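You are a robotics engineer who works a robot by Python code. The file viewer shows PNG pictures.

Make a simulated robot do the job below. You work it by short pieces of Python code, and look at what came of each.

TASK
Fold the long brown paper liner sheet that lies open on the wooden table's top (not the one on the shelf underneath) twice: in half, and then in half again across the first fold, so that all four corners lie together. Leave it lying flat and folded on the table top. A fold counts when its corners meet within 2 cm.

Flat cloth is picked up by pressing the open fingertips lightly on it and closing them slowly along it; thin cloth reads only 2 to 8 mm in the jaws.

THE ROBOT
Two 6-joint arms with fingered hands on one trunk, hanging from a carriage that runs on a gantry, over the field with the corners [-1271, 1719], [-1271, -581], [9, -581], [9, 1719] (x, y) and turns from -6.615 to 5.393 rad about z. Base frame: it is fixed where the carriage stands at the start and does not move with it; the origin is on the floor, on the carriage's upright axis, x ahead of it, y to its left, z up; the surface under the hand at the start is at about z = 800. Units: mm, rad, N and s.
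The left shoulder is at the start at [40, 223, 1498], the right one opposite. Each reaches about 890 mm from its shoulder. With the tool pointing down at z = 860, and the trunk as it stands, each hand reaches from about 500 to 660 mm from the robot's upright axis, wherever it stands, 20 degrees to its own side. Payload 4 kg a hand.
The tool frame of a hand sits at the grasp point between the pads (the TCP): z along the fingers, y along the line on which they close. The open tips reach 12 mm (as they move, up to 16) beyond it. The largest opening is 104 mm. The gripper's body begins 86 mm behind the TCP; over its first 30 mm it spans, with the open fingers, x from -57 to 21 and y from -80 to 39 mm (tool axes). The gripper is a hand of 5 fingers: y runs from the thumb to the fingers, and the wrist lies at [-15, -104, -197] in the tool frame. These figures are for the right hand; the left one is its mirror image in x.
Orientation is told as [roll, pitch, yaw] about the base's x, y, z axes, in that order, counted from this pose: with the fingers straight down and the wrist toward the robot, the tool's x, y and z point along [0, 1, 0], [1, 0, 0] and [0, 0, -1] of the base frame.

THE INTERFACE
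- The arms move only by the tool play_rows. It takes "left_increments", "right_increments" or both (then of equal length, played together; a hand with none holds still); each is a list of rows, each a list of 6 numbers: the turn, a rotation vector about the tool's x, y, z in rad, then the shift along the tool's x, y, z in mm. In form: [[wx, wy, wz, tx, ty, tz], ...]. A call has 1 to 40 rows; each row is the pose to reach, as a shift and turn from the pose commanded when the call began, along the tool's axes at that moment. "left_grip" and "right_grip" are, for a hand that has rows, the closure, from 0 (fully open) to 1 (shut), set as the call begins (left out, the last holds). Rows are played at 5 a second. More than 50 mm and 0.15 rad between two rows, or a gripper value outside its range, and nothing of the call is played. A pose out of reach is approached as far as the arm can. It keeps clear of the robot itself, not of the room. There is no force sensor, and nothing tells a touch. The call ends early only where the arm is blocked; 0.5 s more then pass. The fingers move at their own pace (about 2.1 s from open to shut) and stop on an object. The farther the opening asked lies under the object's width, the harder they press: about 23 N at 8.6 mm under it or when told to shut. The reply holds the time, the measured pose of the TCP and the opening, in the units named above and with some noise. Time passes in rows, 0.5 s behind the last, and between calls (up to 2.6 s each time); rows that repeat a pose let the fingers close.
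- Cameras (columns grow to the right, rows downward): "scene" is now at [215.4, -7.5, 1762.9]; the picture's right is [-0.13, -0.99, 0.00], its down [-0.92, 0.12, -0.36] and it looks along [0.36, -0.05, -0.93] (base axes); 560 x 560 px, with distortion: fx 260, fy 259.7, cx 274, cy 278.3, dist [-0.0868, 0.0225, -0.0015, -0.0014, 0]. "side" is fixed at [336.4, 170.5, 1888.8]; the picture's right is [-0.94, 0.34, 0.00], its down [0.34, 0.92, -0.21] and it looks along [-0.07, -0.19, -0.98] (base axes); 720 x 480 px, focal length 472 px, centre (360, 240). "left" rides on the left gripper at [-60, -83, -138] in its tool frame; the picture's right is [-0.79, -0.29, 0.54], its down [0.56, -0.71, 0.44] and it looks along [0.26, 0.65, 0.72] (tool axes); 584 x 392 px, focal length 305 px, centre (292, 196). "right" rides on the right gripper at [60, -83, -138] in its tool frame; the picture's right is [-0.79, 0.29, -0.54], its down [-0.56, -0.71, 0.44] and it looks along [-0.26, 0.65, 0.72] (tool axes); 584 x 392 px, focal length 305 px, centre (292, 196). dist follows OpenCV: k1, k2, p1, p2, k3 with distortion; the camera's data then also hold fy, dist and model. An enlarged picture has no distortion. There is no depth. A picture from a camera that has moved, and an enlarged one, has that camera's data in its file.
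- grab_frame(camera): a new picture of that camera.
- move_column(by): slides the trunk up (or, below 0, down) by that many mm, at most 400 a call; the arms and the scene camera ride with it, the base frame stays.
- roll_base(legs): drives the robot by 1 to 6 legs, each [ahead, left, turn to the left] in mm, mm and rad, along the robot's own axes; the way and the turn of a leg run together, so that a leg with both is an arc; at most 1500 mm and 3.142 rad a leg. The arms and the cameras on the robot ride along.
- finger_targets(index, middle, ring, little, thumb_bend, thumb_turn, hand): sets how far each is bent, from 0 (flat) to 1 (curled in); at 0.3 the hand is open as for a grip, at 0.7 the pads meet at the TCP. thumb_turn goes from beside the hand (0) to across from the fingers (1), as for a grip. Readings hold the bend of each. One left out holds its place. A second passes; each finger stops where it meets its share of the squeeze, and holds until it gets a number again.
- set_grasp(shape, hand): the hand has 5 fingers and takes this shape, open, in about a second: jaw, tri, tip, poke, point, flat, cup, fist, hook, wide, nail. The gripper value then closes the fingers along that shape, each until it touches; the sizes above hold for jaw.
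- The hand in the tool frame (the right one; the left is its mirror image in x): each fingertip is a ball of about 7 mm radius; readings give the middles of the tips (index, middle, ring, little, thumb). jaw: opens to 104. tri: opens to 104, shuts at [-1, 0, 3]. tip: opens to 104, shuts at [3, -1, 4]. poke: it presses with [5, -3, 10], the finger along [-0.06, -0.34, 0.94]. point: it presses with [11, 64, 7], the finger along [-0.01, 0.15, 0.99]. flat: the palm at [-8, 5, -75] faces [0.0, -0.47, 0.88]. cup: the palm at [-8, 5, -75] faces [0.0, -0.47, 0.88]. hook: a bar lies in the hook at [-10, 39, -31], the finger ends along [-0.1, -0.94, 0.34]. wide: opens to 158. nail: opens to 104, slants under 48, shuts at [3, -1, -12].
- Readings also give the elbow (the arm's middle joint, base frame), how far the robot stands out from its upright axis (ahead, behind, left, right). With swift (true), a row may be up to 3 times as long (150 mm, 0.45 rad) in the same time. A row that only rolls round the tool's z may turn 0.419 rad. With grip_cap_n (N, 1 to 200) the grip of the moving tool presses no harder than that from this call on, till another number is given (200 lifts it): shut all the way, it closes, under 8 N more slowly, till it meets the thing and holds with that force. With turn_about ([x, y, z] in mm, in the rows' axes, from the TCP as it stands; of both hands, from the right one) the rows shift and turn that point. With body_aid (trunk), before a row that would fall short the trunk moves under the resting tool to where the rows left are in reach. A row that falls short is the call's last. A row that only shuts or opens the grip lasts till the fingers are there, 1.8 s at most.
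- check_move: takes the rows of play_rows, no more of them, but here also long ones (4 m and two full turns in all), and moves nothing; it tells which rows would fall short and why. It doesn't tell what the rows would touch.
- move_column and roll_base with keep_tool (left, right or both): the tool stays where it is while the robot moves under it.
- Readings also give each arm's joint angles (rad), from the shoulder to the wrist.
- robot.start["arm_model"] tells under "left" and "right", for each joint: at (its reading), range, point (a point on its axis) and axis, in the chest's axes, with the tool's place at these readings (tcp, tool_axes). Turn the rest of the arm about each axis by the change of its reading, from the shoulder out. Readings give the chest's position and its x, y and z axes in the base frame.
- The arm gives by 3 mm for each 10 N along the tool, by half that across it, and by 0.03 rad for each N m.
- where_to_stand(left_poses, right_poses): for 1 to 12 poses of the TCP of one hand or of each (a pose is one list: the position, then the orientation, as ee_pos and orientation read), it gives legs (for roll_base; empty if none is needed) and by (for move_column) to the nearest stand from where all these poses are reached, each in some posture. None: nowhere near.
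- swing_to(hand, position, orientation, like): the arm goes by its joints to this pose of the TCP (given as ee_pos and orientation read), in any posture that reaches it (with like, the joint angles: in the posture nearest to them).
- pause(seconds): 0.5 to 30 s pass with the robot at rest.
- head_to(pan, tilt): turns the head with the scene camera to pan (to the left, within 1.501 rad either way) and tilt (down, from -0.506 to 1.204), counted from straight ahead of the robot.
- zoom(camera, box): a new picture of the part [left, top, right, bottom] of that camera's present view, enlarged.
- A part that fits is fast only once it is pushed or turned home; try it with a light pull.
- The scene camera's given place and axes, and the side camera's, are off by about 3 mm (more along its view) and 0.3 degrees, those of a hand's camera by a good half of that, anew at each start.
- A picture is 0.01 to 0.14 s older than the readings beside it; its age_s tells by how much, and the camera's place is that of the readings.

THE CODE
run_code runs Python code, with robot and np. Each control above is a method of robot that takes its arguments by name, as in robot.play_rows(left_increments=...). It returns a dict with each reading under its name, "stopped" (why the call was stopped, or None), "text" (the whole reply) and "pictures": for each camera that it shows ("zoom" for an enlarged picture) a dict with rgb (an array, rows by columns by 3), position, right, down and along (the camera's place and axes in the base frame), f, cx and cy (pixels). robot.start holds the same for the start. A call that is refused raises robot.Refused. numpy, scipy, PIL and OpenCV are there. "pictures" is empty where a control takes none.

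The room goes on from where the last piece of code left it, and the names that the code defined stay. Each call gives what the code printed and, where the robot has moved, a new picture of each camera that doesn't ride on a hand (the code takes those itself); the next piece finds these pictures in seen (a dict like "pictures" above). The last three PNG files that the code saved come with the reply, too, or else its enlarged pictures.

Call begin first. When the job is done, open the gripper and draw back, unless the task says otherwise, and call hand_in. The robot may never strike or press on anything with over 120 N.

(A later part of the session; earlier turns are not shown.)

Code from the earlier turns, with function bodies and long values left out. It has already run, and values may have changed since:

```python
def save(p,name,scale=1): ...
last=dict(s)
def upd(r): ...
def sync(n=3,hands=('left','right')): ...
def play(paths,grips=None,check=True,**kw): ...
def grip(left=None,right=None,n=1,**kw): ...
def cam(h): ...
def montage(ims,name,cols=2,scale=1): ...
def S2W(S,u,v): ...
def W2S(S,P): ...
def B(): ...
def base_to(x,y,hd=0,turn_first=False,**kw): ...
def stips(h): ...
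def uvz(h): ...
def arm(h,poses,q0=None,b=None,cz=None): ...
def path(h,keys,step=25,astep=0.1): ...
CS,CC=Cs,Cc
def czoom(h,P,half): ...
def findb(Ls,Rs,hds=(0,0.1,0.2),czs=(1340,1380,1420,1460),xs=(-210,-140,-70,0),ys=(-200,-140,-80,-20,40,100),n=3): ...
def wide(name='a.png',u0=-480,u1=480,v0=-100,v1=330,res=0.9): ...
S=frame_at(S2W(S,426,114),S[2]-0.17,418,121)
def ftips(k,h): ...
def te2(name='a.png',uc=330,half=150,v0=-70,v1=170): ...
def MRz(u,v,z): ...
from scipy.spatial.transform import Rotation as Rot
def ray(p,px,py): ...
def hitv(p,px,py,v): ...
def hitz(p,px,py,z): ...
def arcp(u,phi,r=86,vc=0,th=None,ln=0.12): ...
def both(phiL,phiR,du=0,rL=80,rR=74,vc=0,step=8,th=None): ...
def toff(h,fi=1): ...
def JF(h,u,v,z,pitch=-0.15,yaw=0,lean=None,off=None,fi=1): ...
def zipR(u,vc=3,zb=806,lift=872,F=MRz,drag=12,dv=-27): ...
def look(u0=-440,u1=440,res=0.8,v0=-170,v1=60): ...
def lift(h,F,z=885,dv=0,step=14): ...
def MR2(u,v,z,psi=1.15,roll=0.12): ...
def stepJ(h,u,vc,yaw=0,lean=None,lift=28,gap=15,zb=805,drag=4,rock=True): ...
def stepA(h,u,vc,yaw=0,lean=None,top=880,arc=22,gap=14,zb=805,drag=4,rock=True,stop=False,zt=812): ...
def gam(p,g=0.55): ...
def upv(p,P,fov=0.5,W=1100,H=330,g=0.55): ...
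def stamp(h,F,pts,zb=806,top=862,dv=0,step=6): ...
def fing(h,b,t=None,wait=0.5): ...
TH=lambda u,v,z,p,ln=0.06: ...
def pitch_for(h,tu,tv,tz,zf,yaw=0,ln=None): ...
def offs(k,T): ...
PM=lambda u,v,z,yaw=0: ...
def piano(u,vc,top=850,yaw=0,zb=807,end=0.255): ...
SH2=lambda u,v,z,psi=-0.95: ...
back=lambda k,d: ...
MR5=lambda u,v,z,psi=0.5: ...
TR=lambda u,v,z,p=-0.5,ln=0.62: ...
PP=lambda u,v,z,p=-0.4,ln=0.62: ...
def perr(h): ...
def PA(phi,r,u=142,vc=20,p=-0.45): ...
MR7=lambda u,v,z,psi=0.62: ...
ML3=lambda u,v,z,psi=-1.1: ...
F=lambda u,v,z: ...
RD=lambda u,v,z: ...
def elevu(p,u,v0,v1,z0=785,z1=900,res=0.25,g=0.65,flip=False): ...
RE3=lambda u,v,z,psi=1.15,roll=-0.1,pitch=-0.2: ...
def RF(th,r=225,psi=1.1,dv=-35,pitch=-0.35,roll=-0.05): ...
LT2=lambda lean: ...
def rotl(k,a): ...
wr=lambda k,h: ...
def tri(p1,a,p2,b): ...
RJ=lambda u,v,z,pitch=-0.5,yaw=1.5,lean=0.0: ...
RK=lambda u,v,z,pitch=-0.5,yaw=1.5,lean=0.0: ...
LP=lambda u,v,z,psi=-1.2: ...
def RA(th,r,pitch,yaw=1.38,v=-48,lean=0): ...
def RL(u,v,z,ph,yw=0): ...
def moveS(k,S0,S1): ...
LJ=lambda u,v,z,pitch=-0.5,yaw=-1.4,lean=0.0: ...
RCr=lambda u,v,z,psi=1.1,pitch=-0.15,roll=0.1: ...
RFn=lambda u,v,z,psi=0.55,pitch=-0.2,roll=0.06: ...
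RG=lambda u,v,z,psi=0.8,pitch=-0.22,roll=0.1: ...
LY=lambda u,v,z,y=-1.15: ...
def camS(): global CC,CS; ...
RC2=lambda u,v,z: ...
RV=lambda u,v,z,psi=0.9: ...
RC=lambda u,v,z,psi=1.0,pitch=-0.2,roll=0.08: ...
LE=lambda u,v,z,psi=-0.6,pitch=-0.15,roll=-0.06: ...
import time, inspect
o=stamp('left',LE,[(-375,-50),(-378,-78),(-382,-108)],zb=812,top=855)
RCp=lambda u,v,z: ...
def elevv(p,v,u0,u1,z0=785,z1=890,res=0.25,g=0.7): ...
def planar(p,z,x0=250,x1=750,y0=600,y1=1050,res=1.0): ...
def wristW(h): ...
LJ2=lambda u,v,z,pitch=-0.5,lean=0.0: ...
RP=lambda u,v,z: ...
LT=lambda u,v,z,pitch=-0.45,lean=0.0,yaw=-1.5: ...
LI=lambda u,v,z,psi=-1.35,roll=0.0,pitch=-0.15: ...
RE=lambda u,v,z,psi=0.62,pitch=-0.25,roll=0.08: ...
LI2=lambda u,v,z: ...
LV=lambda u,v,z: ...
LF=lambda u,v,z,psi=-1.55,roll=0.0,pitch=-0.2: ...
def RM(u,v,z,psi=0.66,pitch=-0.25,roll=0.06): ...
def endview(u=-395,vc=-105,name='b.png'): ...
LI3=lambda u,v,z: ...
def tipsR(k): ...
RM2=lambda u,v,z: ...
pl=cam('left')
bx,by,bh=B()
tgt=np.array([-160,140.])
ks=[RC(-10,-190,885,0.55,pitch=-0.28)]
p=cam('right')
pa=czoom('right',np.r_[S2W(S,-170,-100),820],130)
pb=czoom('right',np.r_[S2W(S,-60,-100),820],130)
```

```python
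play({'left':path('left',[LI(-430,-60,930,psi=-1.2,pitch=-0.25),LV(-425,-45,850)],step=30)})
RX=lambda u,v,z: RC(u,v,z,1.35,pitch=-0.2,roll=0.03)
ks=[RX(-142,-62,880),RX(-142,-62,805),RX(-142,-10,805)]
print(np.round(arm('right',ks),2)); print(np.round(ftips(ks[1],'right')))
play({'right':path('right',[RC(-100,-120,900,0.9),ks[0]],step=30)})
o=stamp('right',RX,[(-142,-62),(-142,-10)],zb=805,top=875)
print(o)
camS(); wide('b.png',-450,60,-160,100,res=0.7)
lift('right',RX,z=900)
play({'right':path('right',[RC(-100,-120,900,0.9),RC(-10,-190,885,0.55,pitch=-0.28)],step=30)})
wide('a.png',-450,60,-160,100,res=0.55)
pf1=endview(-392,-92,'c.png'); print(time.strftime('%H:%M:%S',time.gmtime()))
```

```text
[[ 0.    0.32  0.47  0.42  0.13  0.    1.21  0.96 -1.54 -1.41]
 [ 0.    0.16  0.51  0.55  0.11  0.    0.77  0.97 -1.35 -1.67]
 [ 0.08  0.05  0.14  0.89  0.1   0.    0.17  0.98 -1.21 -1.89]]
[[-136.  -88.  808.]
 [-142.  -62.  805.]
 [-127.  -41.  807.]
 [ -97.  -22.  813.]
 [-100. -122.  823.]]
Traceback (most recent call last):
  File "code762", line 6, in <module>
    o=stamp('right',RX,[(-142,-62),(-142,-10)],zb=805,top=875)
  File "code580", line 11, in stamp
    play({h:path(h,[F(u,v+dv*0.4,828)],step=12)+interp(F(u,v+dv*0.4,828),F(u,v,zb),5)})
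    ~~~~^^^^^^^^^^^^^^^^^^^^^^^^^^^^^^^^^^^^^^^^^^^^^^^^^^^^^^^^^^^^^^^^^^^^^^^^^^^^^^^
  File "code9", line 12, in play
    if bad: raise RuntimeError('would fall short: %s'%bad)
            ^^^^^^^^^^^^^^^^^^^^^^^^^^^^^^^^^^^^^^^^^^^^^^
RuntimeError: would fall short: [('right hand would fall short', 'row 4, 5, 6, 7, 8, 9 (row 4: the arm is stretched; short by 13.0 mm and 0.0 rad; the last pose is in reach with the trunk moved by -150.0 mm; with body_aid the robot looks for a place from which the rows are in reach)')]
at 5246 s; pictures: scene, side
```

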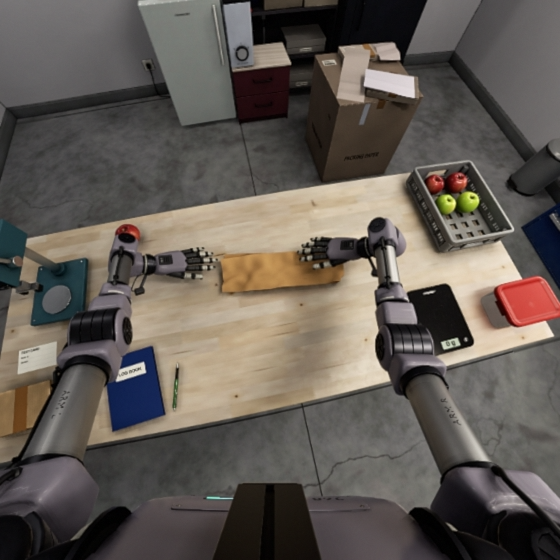

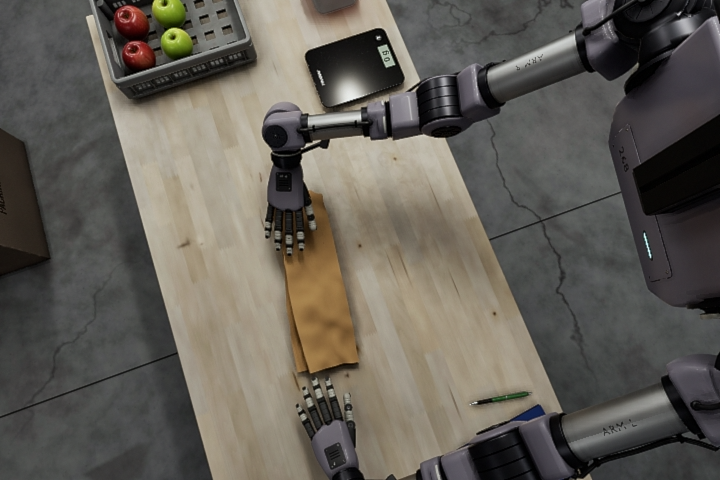

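```python
play({'right':path('right',[RX(-130,-40,900),RC(-60,-150,905,0.8),RC(30,-190,885,0.55,pitch=-0.28)],step=30)})
camS(); wide('a.png',-450,60,-160,100,res=0.55)
p=cam('right'); save(elevv(p,-106,-400,30,res=0.36,g=0.55),'b.png')
pf1=endview(-400,-100,'c.png'); print(CS, CC)
```

```text
[-358.31  -128.194 1888.8  ] [-242.399 -396.297 1630.   ]
at 5248 s; pictures: scene, side, a.png, b.png, c.png
```

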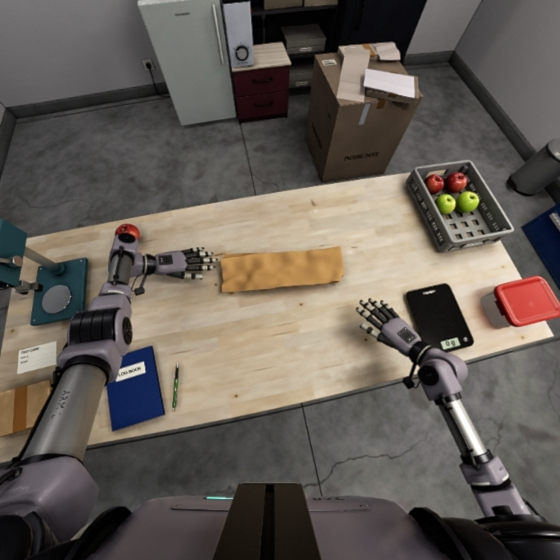

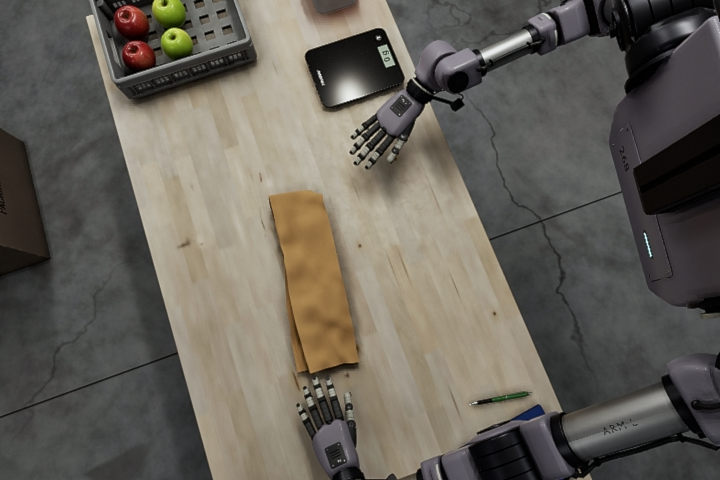

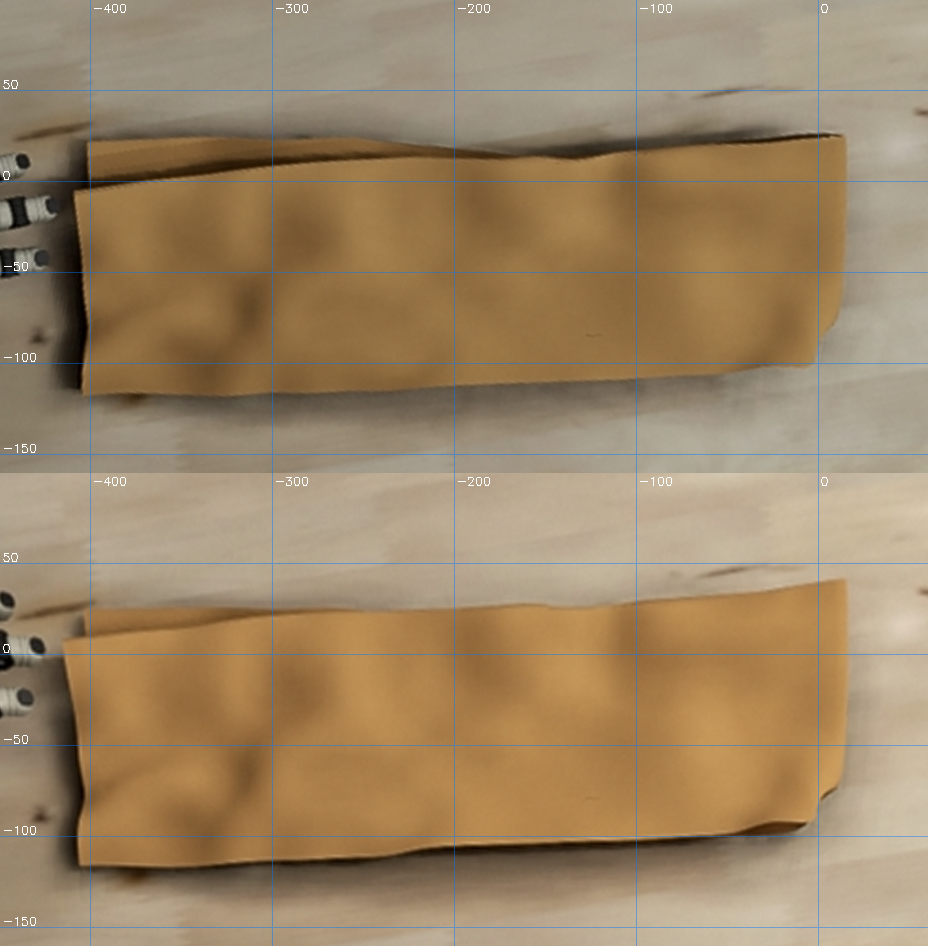

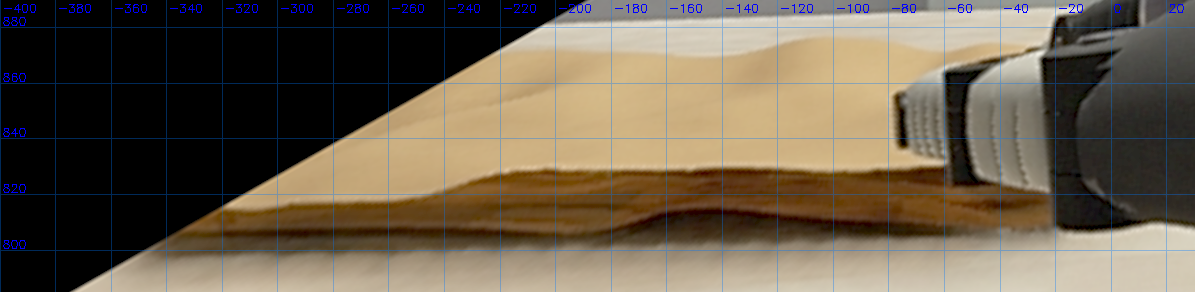

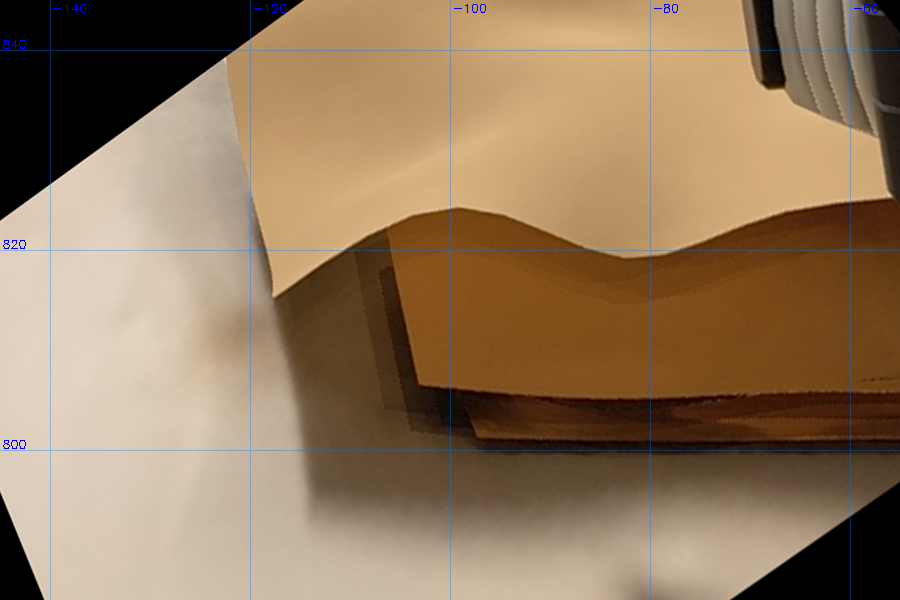

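```python
LS=lambda u,v,z: LI(u,v,z,psi=-1.4,roll=0.22)
RQ=lambda u,v,z: RC(u,v,z,0.8,pitch=-0.25,roll=0.08)
Ls=[LS(-383,16,860),LS(-383,16,807),LV(-425,-45,850)]; Rs=[RQ(-383,-135,816),RQ(-383,-108,816),RC(-142,-40,806,1.0)]
print(np.round(ftips(Ls[1],'left')),np.round(ftips(Rs[1],'right')))
print(np.round(arm('left',Ls),2)); print(np.round(arm('right',Rs),2))
try: b=findb(Ls,Rs,hds=(-0.6,-0.5,-0.4,-0.3),czs=(1365,),xs=(-160,-120,-80,-40),ys=(220,280,340,400),n=5)
except Exception as e: print(e)
```

```text
[[-383.   16.  807.]
 [-376.   42.  810.]
 [-390.   63.  818.]
 [-418.   80.  831.]
 [-420.  -19.  817.]] [[-392. -133.  819.]
 [-383. -108.  816.]
 [-359.  -98.  816.]
 [-323.  -98.  820.]
 [-377. -181.  833.]]
[[ 0.    0.09  0.56  0.76  0.18  0.    0.59  0.97 -1.24 -1.84]
 [ 0.08  0.02  0.56  0.7   0.17  0.    0.59  0.98 -1.18 -1.88]
 [ 0.02  0.08  0.38  0.75  0.29  0.    0.42  1.2  -1.38 -1.89]]
[[ 0.    0.41 -0.17 -0.14 -0.57  0.    1.47  0.29 -0.88 -1.16]
 [ 0.    0.41 -0.14 -0.05 -0.54  0.    1.39  0.3  -0.86 -1.12]
 [ 0.    0.31  0.48  0.3   0.08  0.    1.17  0.91 -1.18 -1.25]]
(-0.03, -0.3, 1365, -80, 340, [0.0, 0.25, 0.3, -0.11, 0.94, 1040.2, -1.05], [0.0, 0.12, 0.27, -0.13, 0.69, 1022.75, -1.12])
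(-0.03, -0.3, 1365, -40, 340, [0.0, 0.34, 0.25, -0.15, 1.16, 1027.93, -1.1], [0.0, 0.21, 0.3, -0.11, 0.97, 1023.05, -1.11])
(-0.07, -0.4, 1365, -40, 340, [0.0, 0.37, 0.36, -0.05, 1.28, 1024.94, -1.09], [0.0, 0.16, 0.21, -0.19, 0.8, 1020.62, -1.19])
at 5248 s; pictures: none, as the robot has not moved
```

```python
play({'left':path('left',[LV(-430,-45,890),LI(-290,-80,930,psi=-1.2,pitch=-0.2)],step=35)})
play({'right':path('right',[RC(-60,-190,930,0.7)],step=35)})
bx,by,bh=B(); tgt=np.array([-75,335.]); hd=-0.32; ok=True
for h in ('left','right'):
    w=wristW(h); r=w[:2]-[bx,by]; r2=Rot.from_euler('z',hd-bh).apply([*r,0])[:2]
    print(h,w,'turned',np.round(r2+[bx,by]),'slid',np.round(r2+tgt)); ok&=(r2+tgt)[1]<540
if ok:
    base_to(tgt[0],tgt[1],hd,turn_first=True); print(B(),last['stopped'],uvz('left'),uvz('right'))
    play({'left':path('left',[LS(-383,17,900),LS(-383,17,850)],step=30)})
    play({'right':path('right',[RQ(-383,-160,900),RQ(-383,-150,830)],step=30)})
    camS(); te2('a.png',uc=-350,half=90,v0=-170,v1=60)
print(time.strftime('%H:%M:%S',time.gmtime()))
```

```text
left [ 354.  326. 1059.] turned [371. 266.] slid [454. 455.]
right [  26. -250. 1061.] turned [ -21. -268.] slid [ 62. -80.]
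[-72.8, 331.2, -0.321] None [-518.9  -35.4  889.2] [-170.6 -252.2  890.4]
Traceback (most recent call last):
  File "code765", line 10, in <module>
    play({'right':path('right',[RQ(-383,-160,900),RQ(-383,-150,830)],step=30)})
    ~~~~^^^^^^^^^^^^^^^^^^^^^^^^^^^^^^^^^^^^^^^^^^^^^^^^^^^^^^^^^^^^^^^^^^^^^^^
  File "code9", line 12, in play
    if bad: raise RuntimeError('would fall short: %s'%bad)
            ^^^^^^^^^^^^^^^^^^^^^^^^^^^^^^^^^^^^^^^^^^^^^^
RuntimeError: would fall short: [('right hand would fall short', "row 6, 7 (row 6: the arm would meet the robot's body; short by 11.0 mm and 0.017 rad; another posture of the arm reaches the last pose; with body_aid the robot looks for a place from which the rows are in reach)")]
at 5257 s; pictures: scene, side
```

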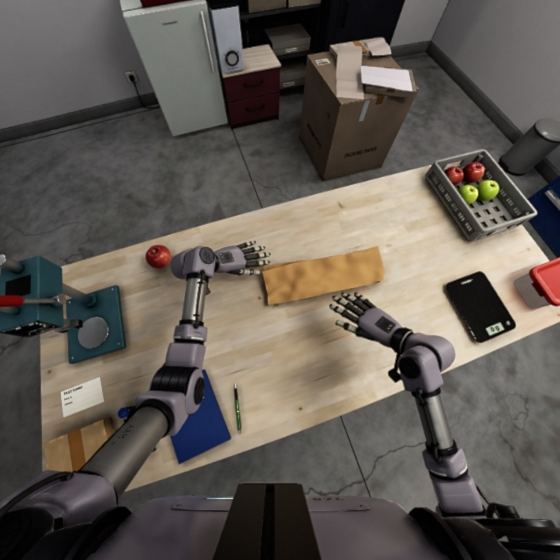

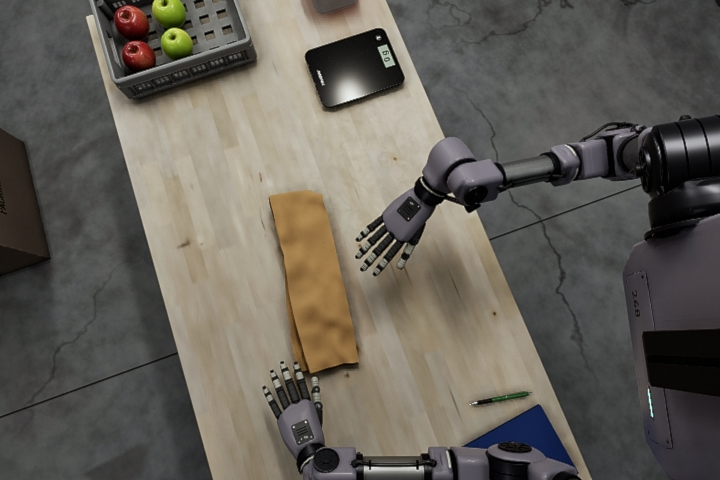

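```python
upd(robot.finger_targets(hand='right',middle=0.17)); upd(robot.pause(seconds=0.5))
oM=toff('right',1)
RM3=lambda u,v,z: RM(u,v,z,psi=0.92,roll=0.0,pitch=-0.3)
ks=[RM3(-300,-170,850),RM3(-380,-140,818),RM3(-380,-108,814)]
print(np.round(arm('right',ks),2)); print(np.round(tipsR(ks[2])))
play({'left':path('left',[LS(-383,16,825)],step=8)})
play({'left':path('left',[LS(-383,16,805)],step=4)})
play({'right':path('right',ks[:2],step=25)})
print(stips('left'),stips('right'))
camS(); te2('a.png',uc=-350,half=90,v0=-170,v1=60)
save(elevu(czoom('left',np.r_[S2W(S,-400,-100),815],70),-402,-150,-60,res=0.1,z1=845),'b.png')
```

```text
[[ 0.    0.37  0.53 -0.26  0.13  0.    1.93  0.96 -1.21 -1.15]
 [ 0.    0.41  0.25 -0.18 -0.16  0.    1.77  0.74 -1.21 -1.28]
 [ 0.    0.41  0.25 -0.09 -0.16  0.    1.66  0.73 -1.19 -1.27]]
[[-400. -124.  839.]
 [-380. -108.  814.]
 [-371.  -83.  840.]
 [-336.  -80.  844.]
 [-381. -170.  849.]]
[[-384.0, 13.0, 808.0], [-378.0, 40.0, 809.0], [-390.0, 62.0, 817.0], [-418.0, 79.0, 831.0], [-421.0, -22.0, 818.0]] [[-401.0, -156.0, 844.0], [-380.0, -140.0, 819.0], [-372.0, -115.0, 845.0], [-337.0, -112.0, 849.0], [-381.0, -202.0, 854.0]]
at 5264 s; pictures: scene, side, a.png, b.png
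```

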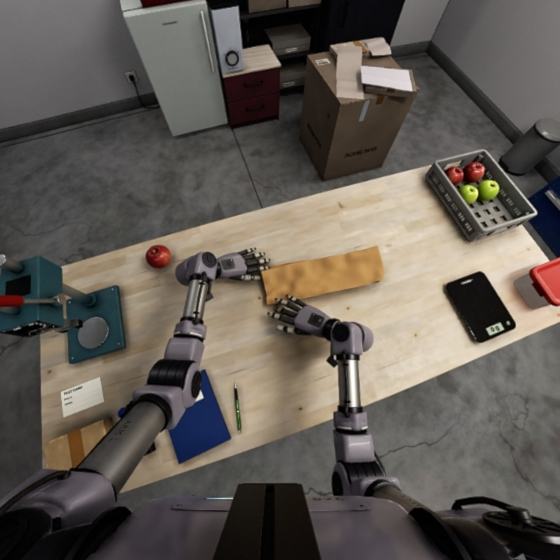

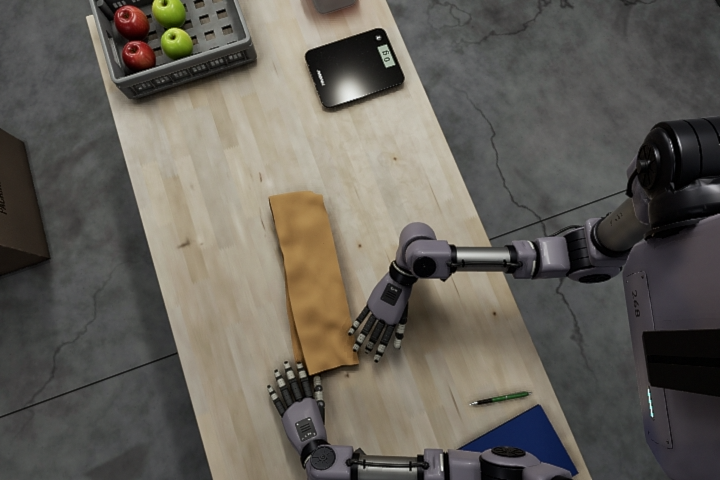

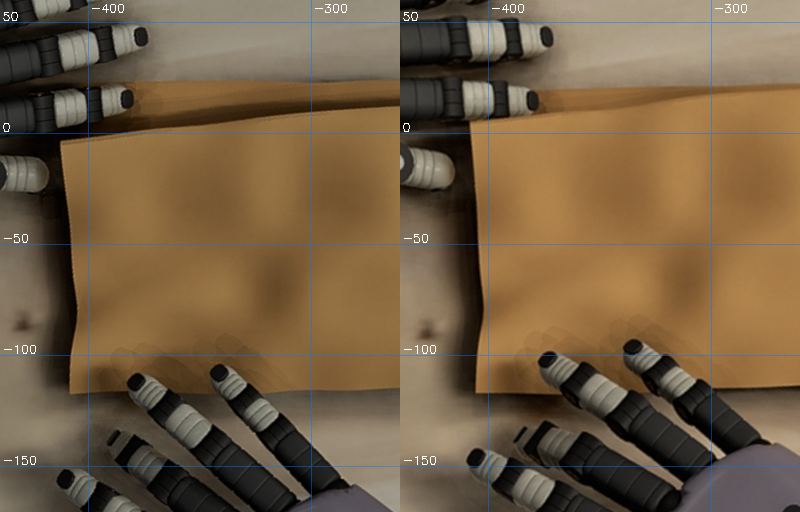

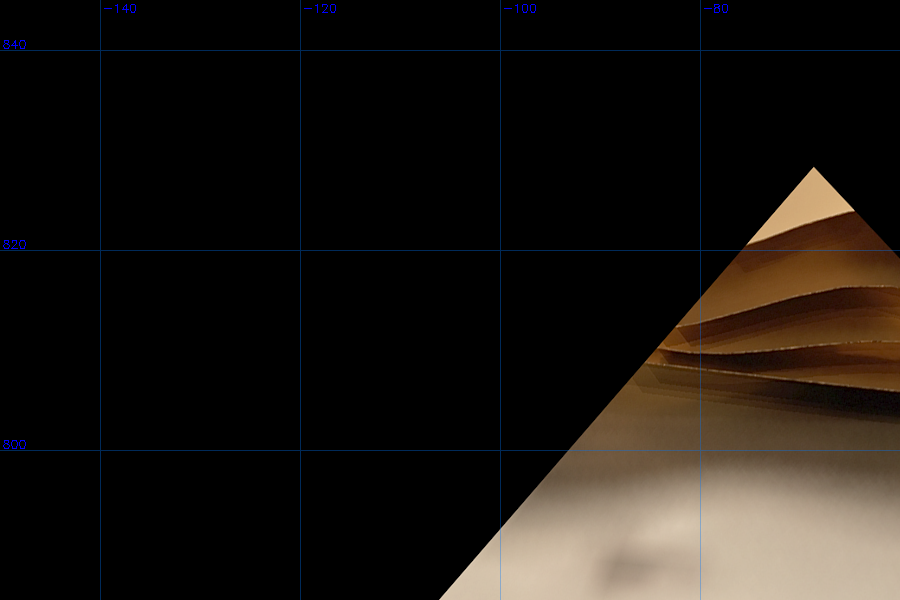

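```python
play({'right':path('right',[RM3(-384,-130,811)],step=4)})
play({'right':path('right',[RM3(-384,-110,811)],step=2.5)})
print(stips('left')[0],stips('right')[1])
camS(); te2('a.png',uc=-350,half=90,v0=-170,v1=60)
wide('b.png',-450,60,-160,100,res=0.7)
save(gam(cam('right')['rgb'],0.6),'c.png')
```

```text
[-384.0, 14.0, 808.0] [-385.0, -112.0, 811.0]
at 5268 s; pictures: scene, side, a.png, b.png, c.png
```

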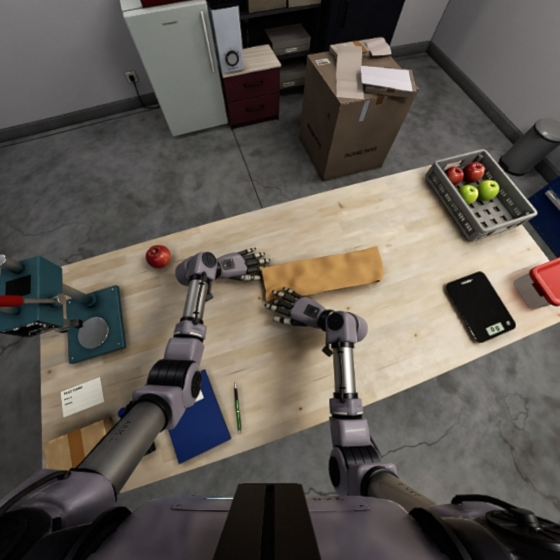

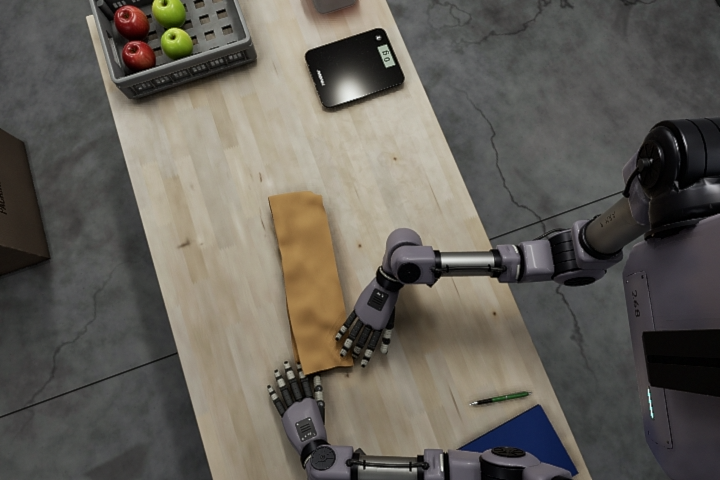

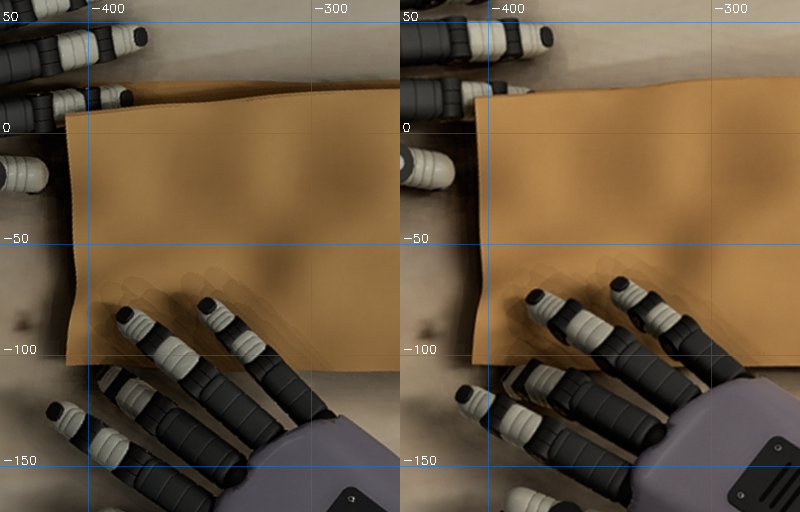

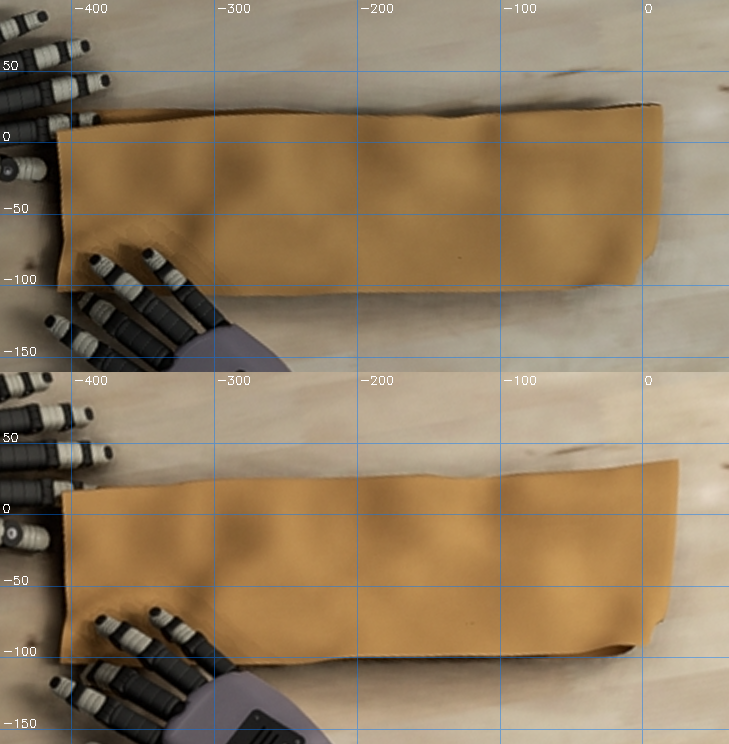

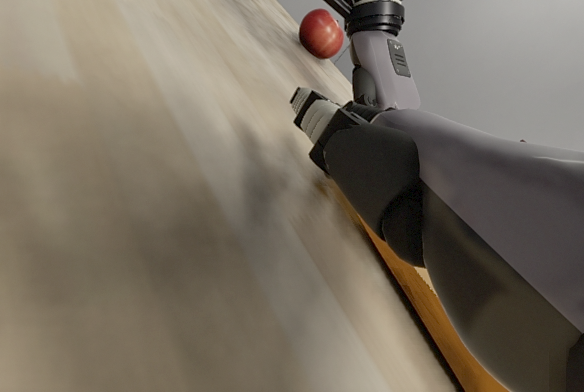

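```python
play({'right':path('right',[RM3(-384,-135,813),RM3(-340,-170,850)],step=6)})
te2('a.png',uc=-350,half=90,v0=-170,v1=60)
play({'left':path('left',[LS(-383,17,811),LS(-383,23,819),LS(-383,40,835),LS(-420,40,880)],step=5)})
play({'left':path('left',[LV(-440,-20,880),LV(-428,-40,850)],step=25)})
pf1=endview(-402,-90,'c.png'); print(W2S(S,pf1['position']),pf1['position'][2])
camS(); wide('b.png',-450,60,-160,100,res=0.55); print(CC)
```

```text
(np.float64(-618.4558897460388), np.float64(-132.98903127113684)) 907.3
[-419.187 -346.458 1630.1  ]
at 5278 s; pictures: scene, side, a.png, c.png, b.png
```

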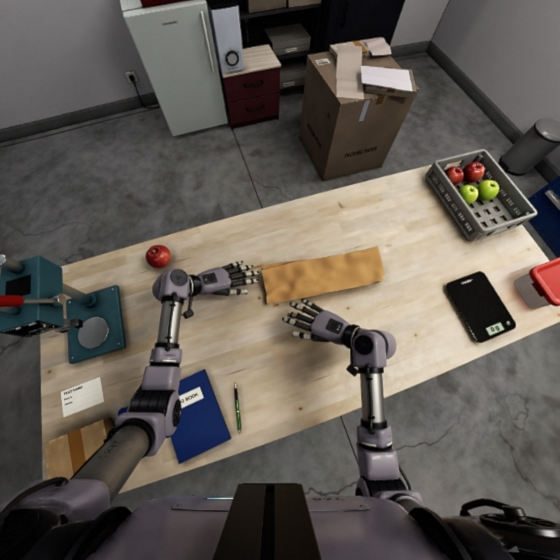

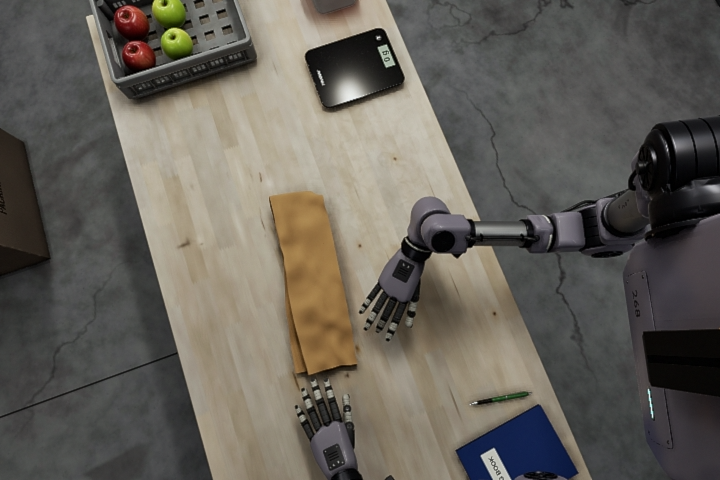

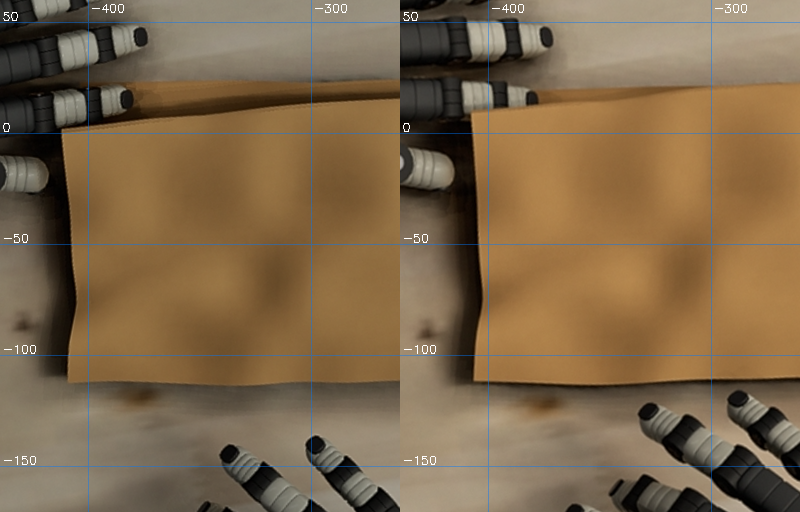

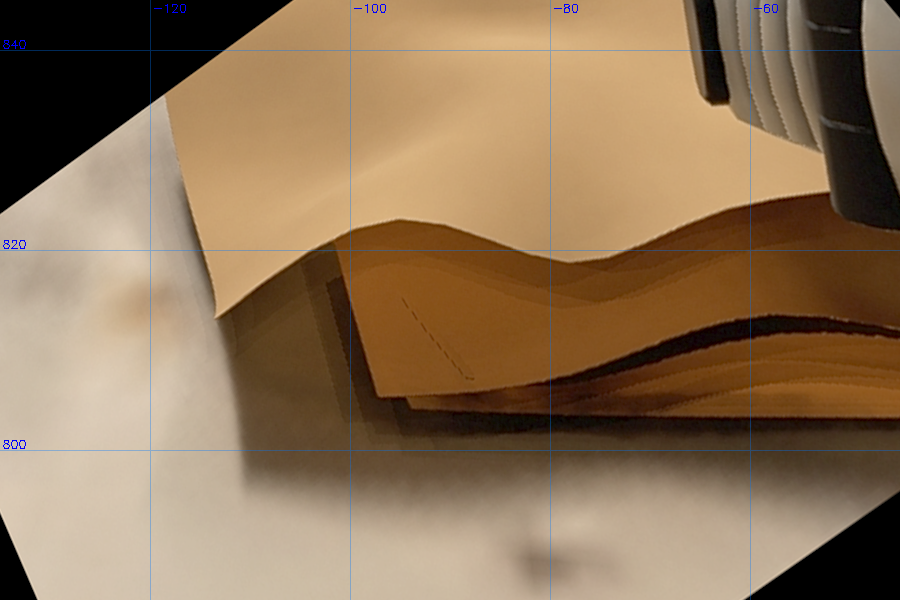

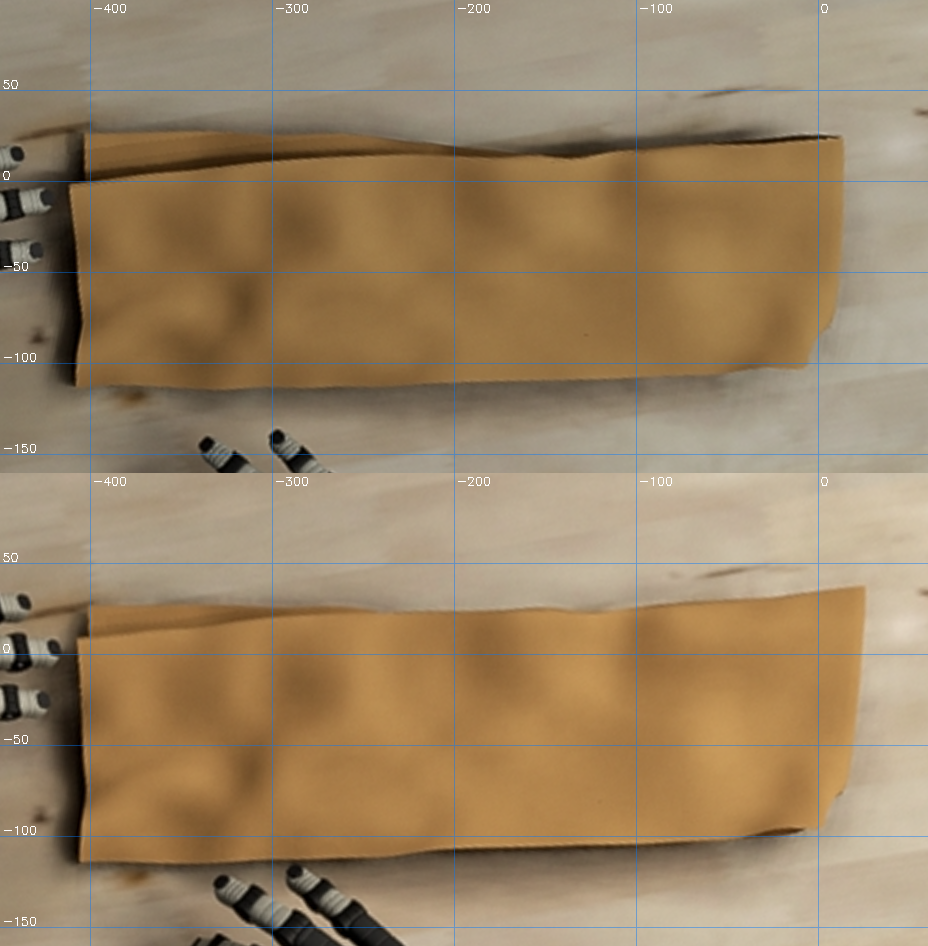

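```python
upd(robot.set_grasp(shape='flat',hand='right')); sync(); grip(right=0.4,n=4,grip_cap_n=200)
RY=lambda u,v,z: RC(u,v,z,0.62,pitch=-0.2,roll=0.08)
ks=[RY(-250,-120,890),RY(-150,2,880),RY(-150,2,807)]
print(np.round(arm('right',ks),2)); print(np.round(ftips(ks[2],'right')))
play({'right':path('right',ks[:2]+[RY(-150,2,850)],step=30)})
play({'right':path('right',[RY(-150,2,808)],step=5)})
print(stips('right'))
wide('a.png',-450,60,-160,100,res=0.7)
play({'right':path('right',[RY(-150,2,830),RY(-150,2,870),RY(-130,-190,900)],step=14)})
pf1=endview(-402,-95,'c.png')
camS(); wide('b.png',-450,60,-160,100,res=0.55)
```

```text
[[ 0.    0.36  0.49 -0.26  0.15  0.    2.02  0.76 -1.16 -0.75]
 [ 0.    0.37  0.7   0.17  0.3   0.    1.51  0.98 -1.15 -0.88]
 [ 0.    0.29  0.66  0.23  0.26  0.    1.21  1.04 -1.02 -1.11]]
[[-163.  -21.  811.]
 [-150.    2.  807.]
 [-125.    8.  808.]
 [ -90.    2.  812.]
 [-157.  -70.  827.]]
[[-162.0, -21.0, 815.0], [-149.0, 2.0, 811.0], [-123.0, 10.0, 813.0], [-89.0, 4.0, 817.0], [-157.0, -70.0, 831.0]]
at 5298 s; pictures: scene, side, a.png, c.png, b.png
```

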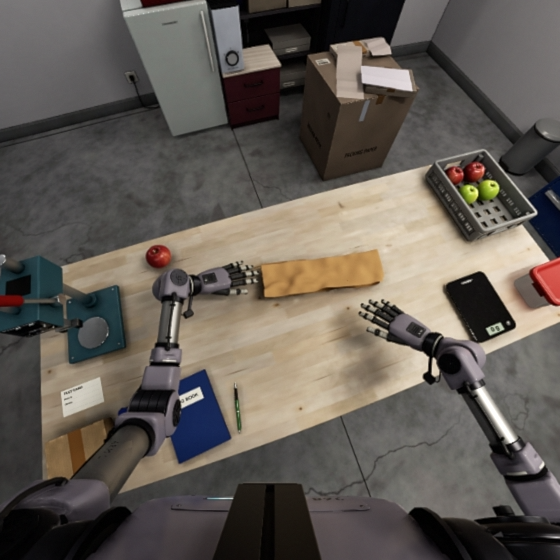

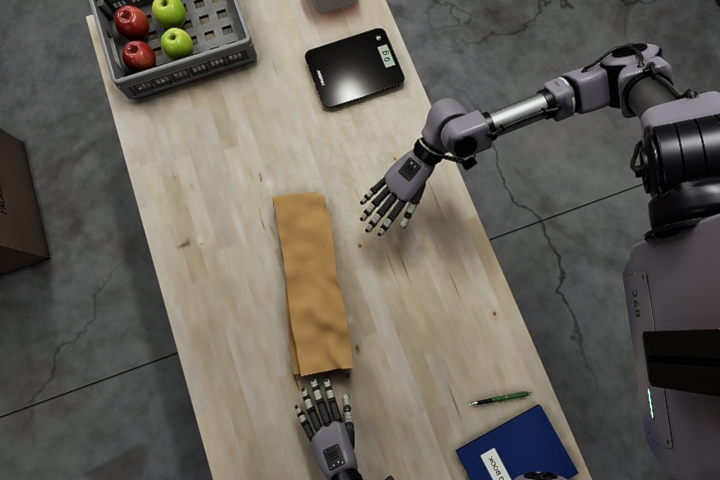

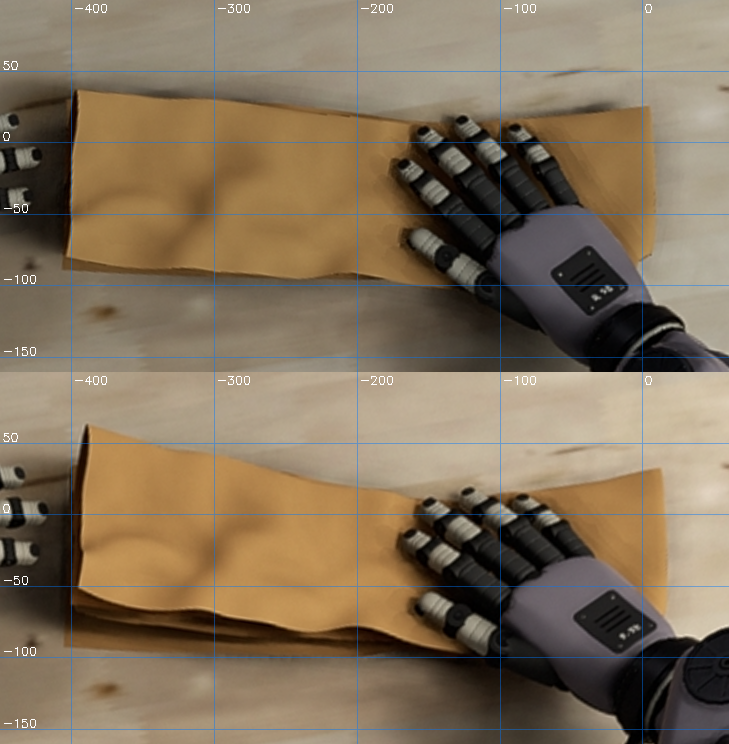

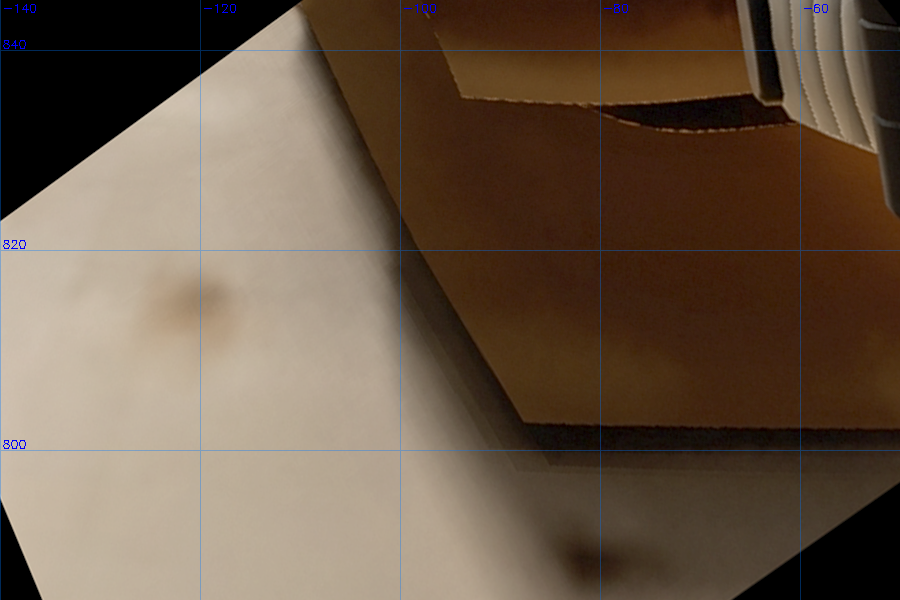

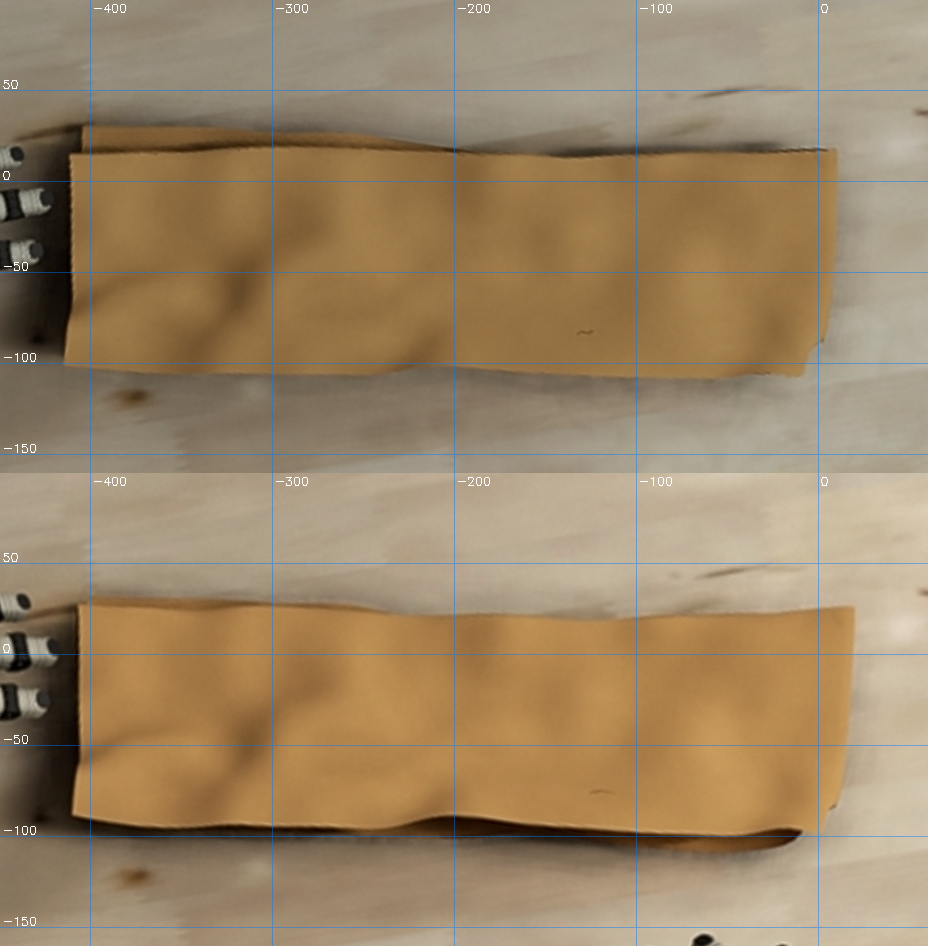

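```python
p=czoom('left',np.r_[S2W(S,-405,-60),830],130)
save(elevu(p,-405,-130,50,res=0.2,z1=880),'a.png')
play({'left':path('left',[LV(-430,-40,890),LI3(-372,-50,890),LI3(-372,-50,865)],step=25)})
play({'left':path('left',[LI3(-372,-50,811)],step=6)})
print(stips('left'))
wide('b.png',-450,60,-160,100,res=0.7)
play({'left':path('left',[LI3(-372,-50,830),LI3(-372,-50,880)],step=8)})
play({'left':path('left',[LV(-430,-40,885),LV(-432,-35,850)],step=20)})
p=czoom('left',np.r_[S2W(S,-405,-70),820],110)
save(elevu(p,-405,-130,10,res=0.15,z1=870),'c.png')
```

```text
[[-371.0, -49.0, 814.0], [-362.0, -23.0, 811.0], [-373.0, 2.0, 816.0], [-398.0, 23.0, 824.0], [-412.0, -77.0, 831.0]]
at 5306 s; pictures: scene, side, a.png, b.png, c.png
```

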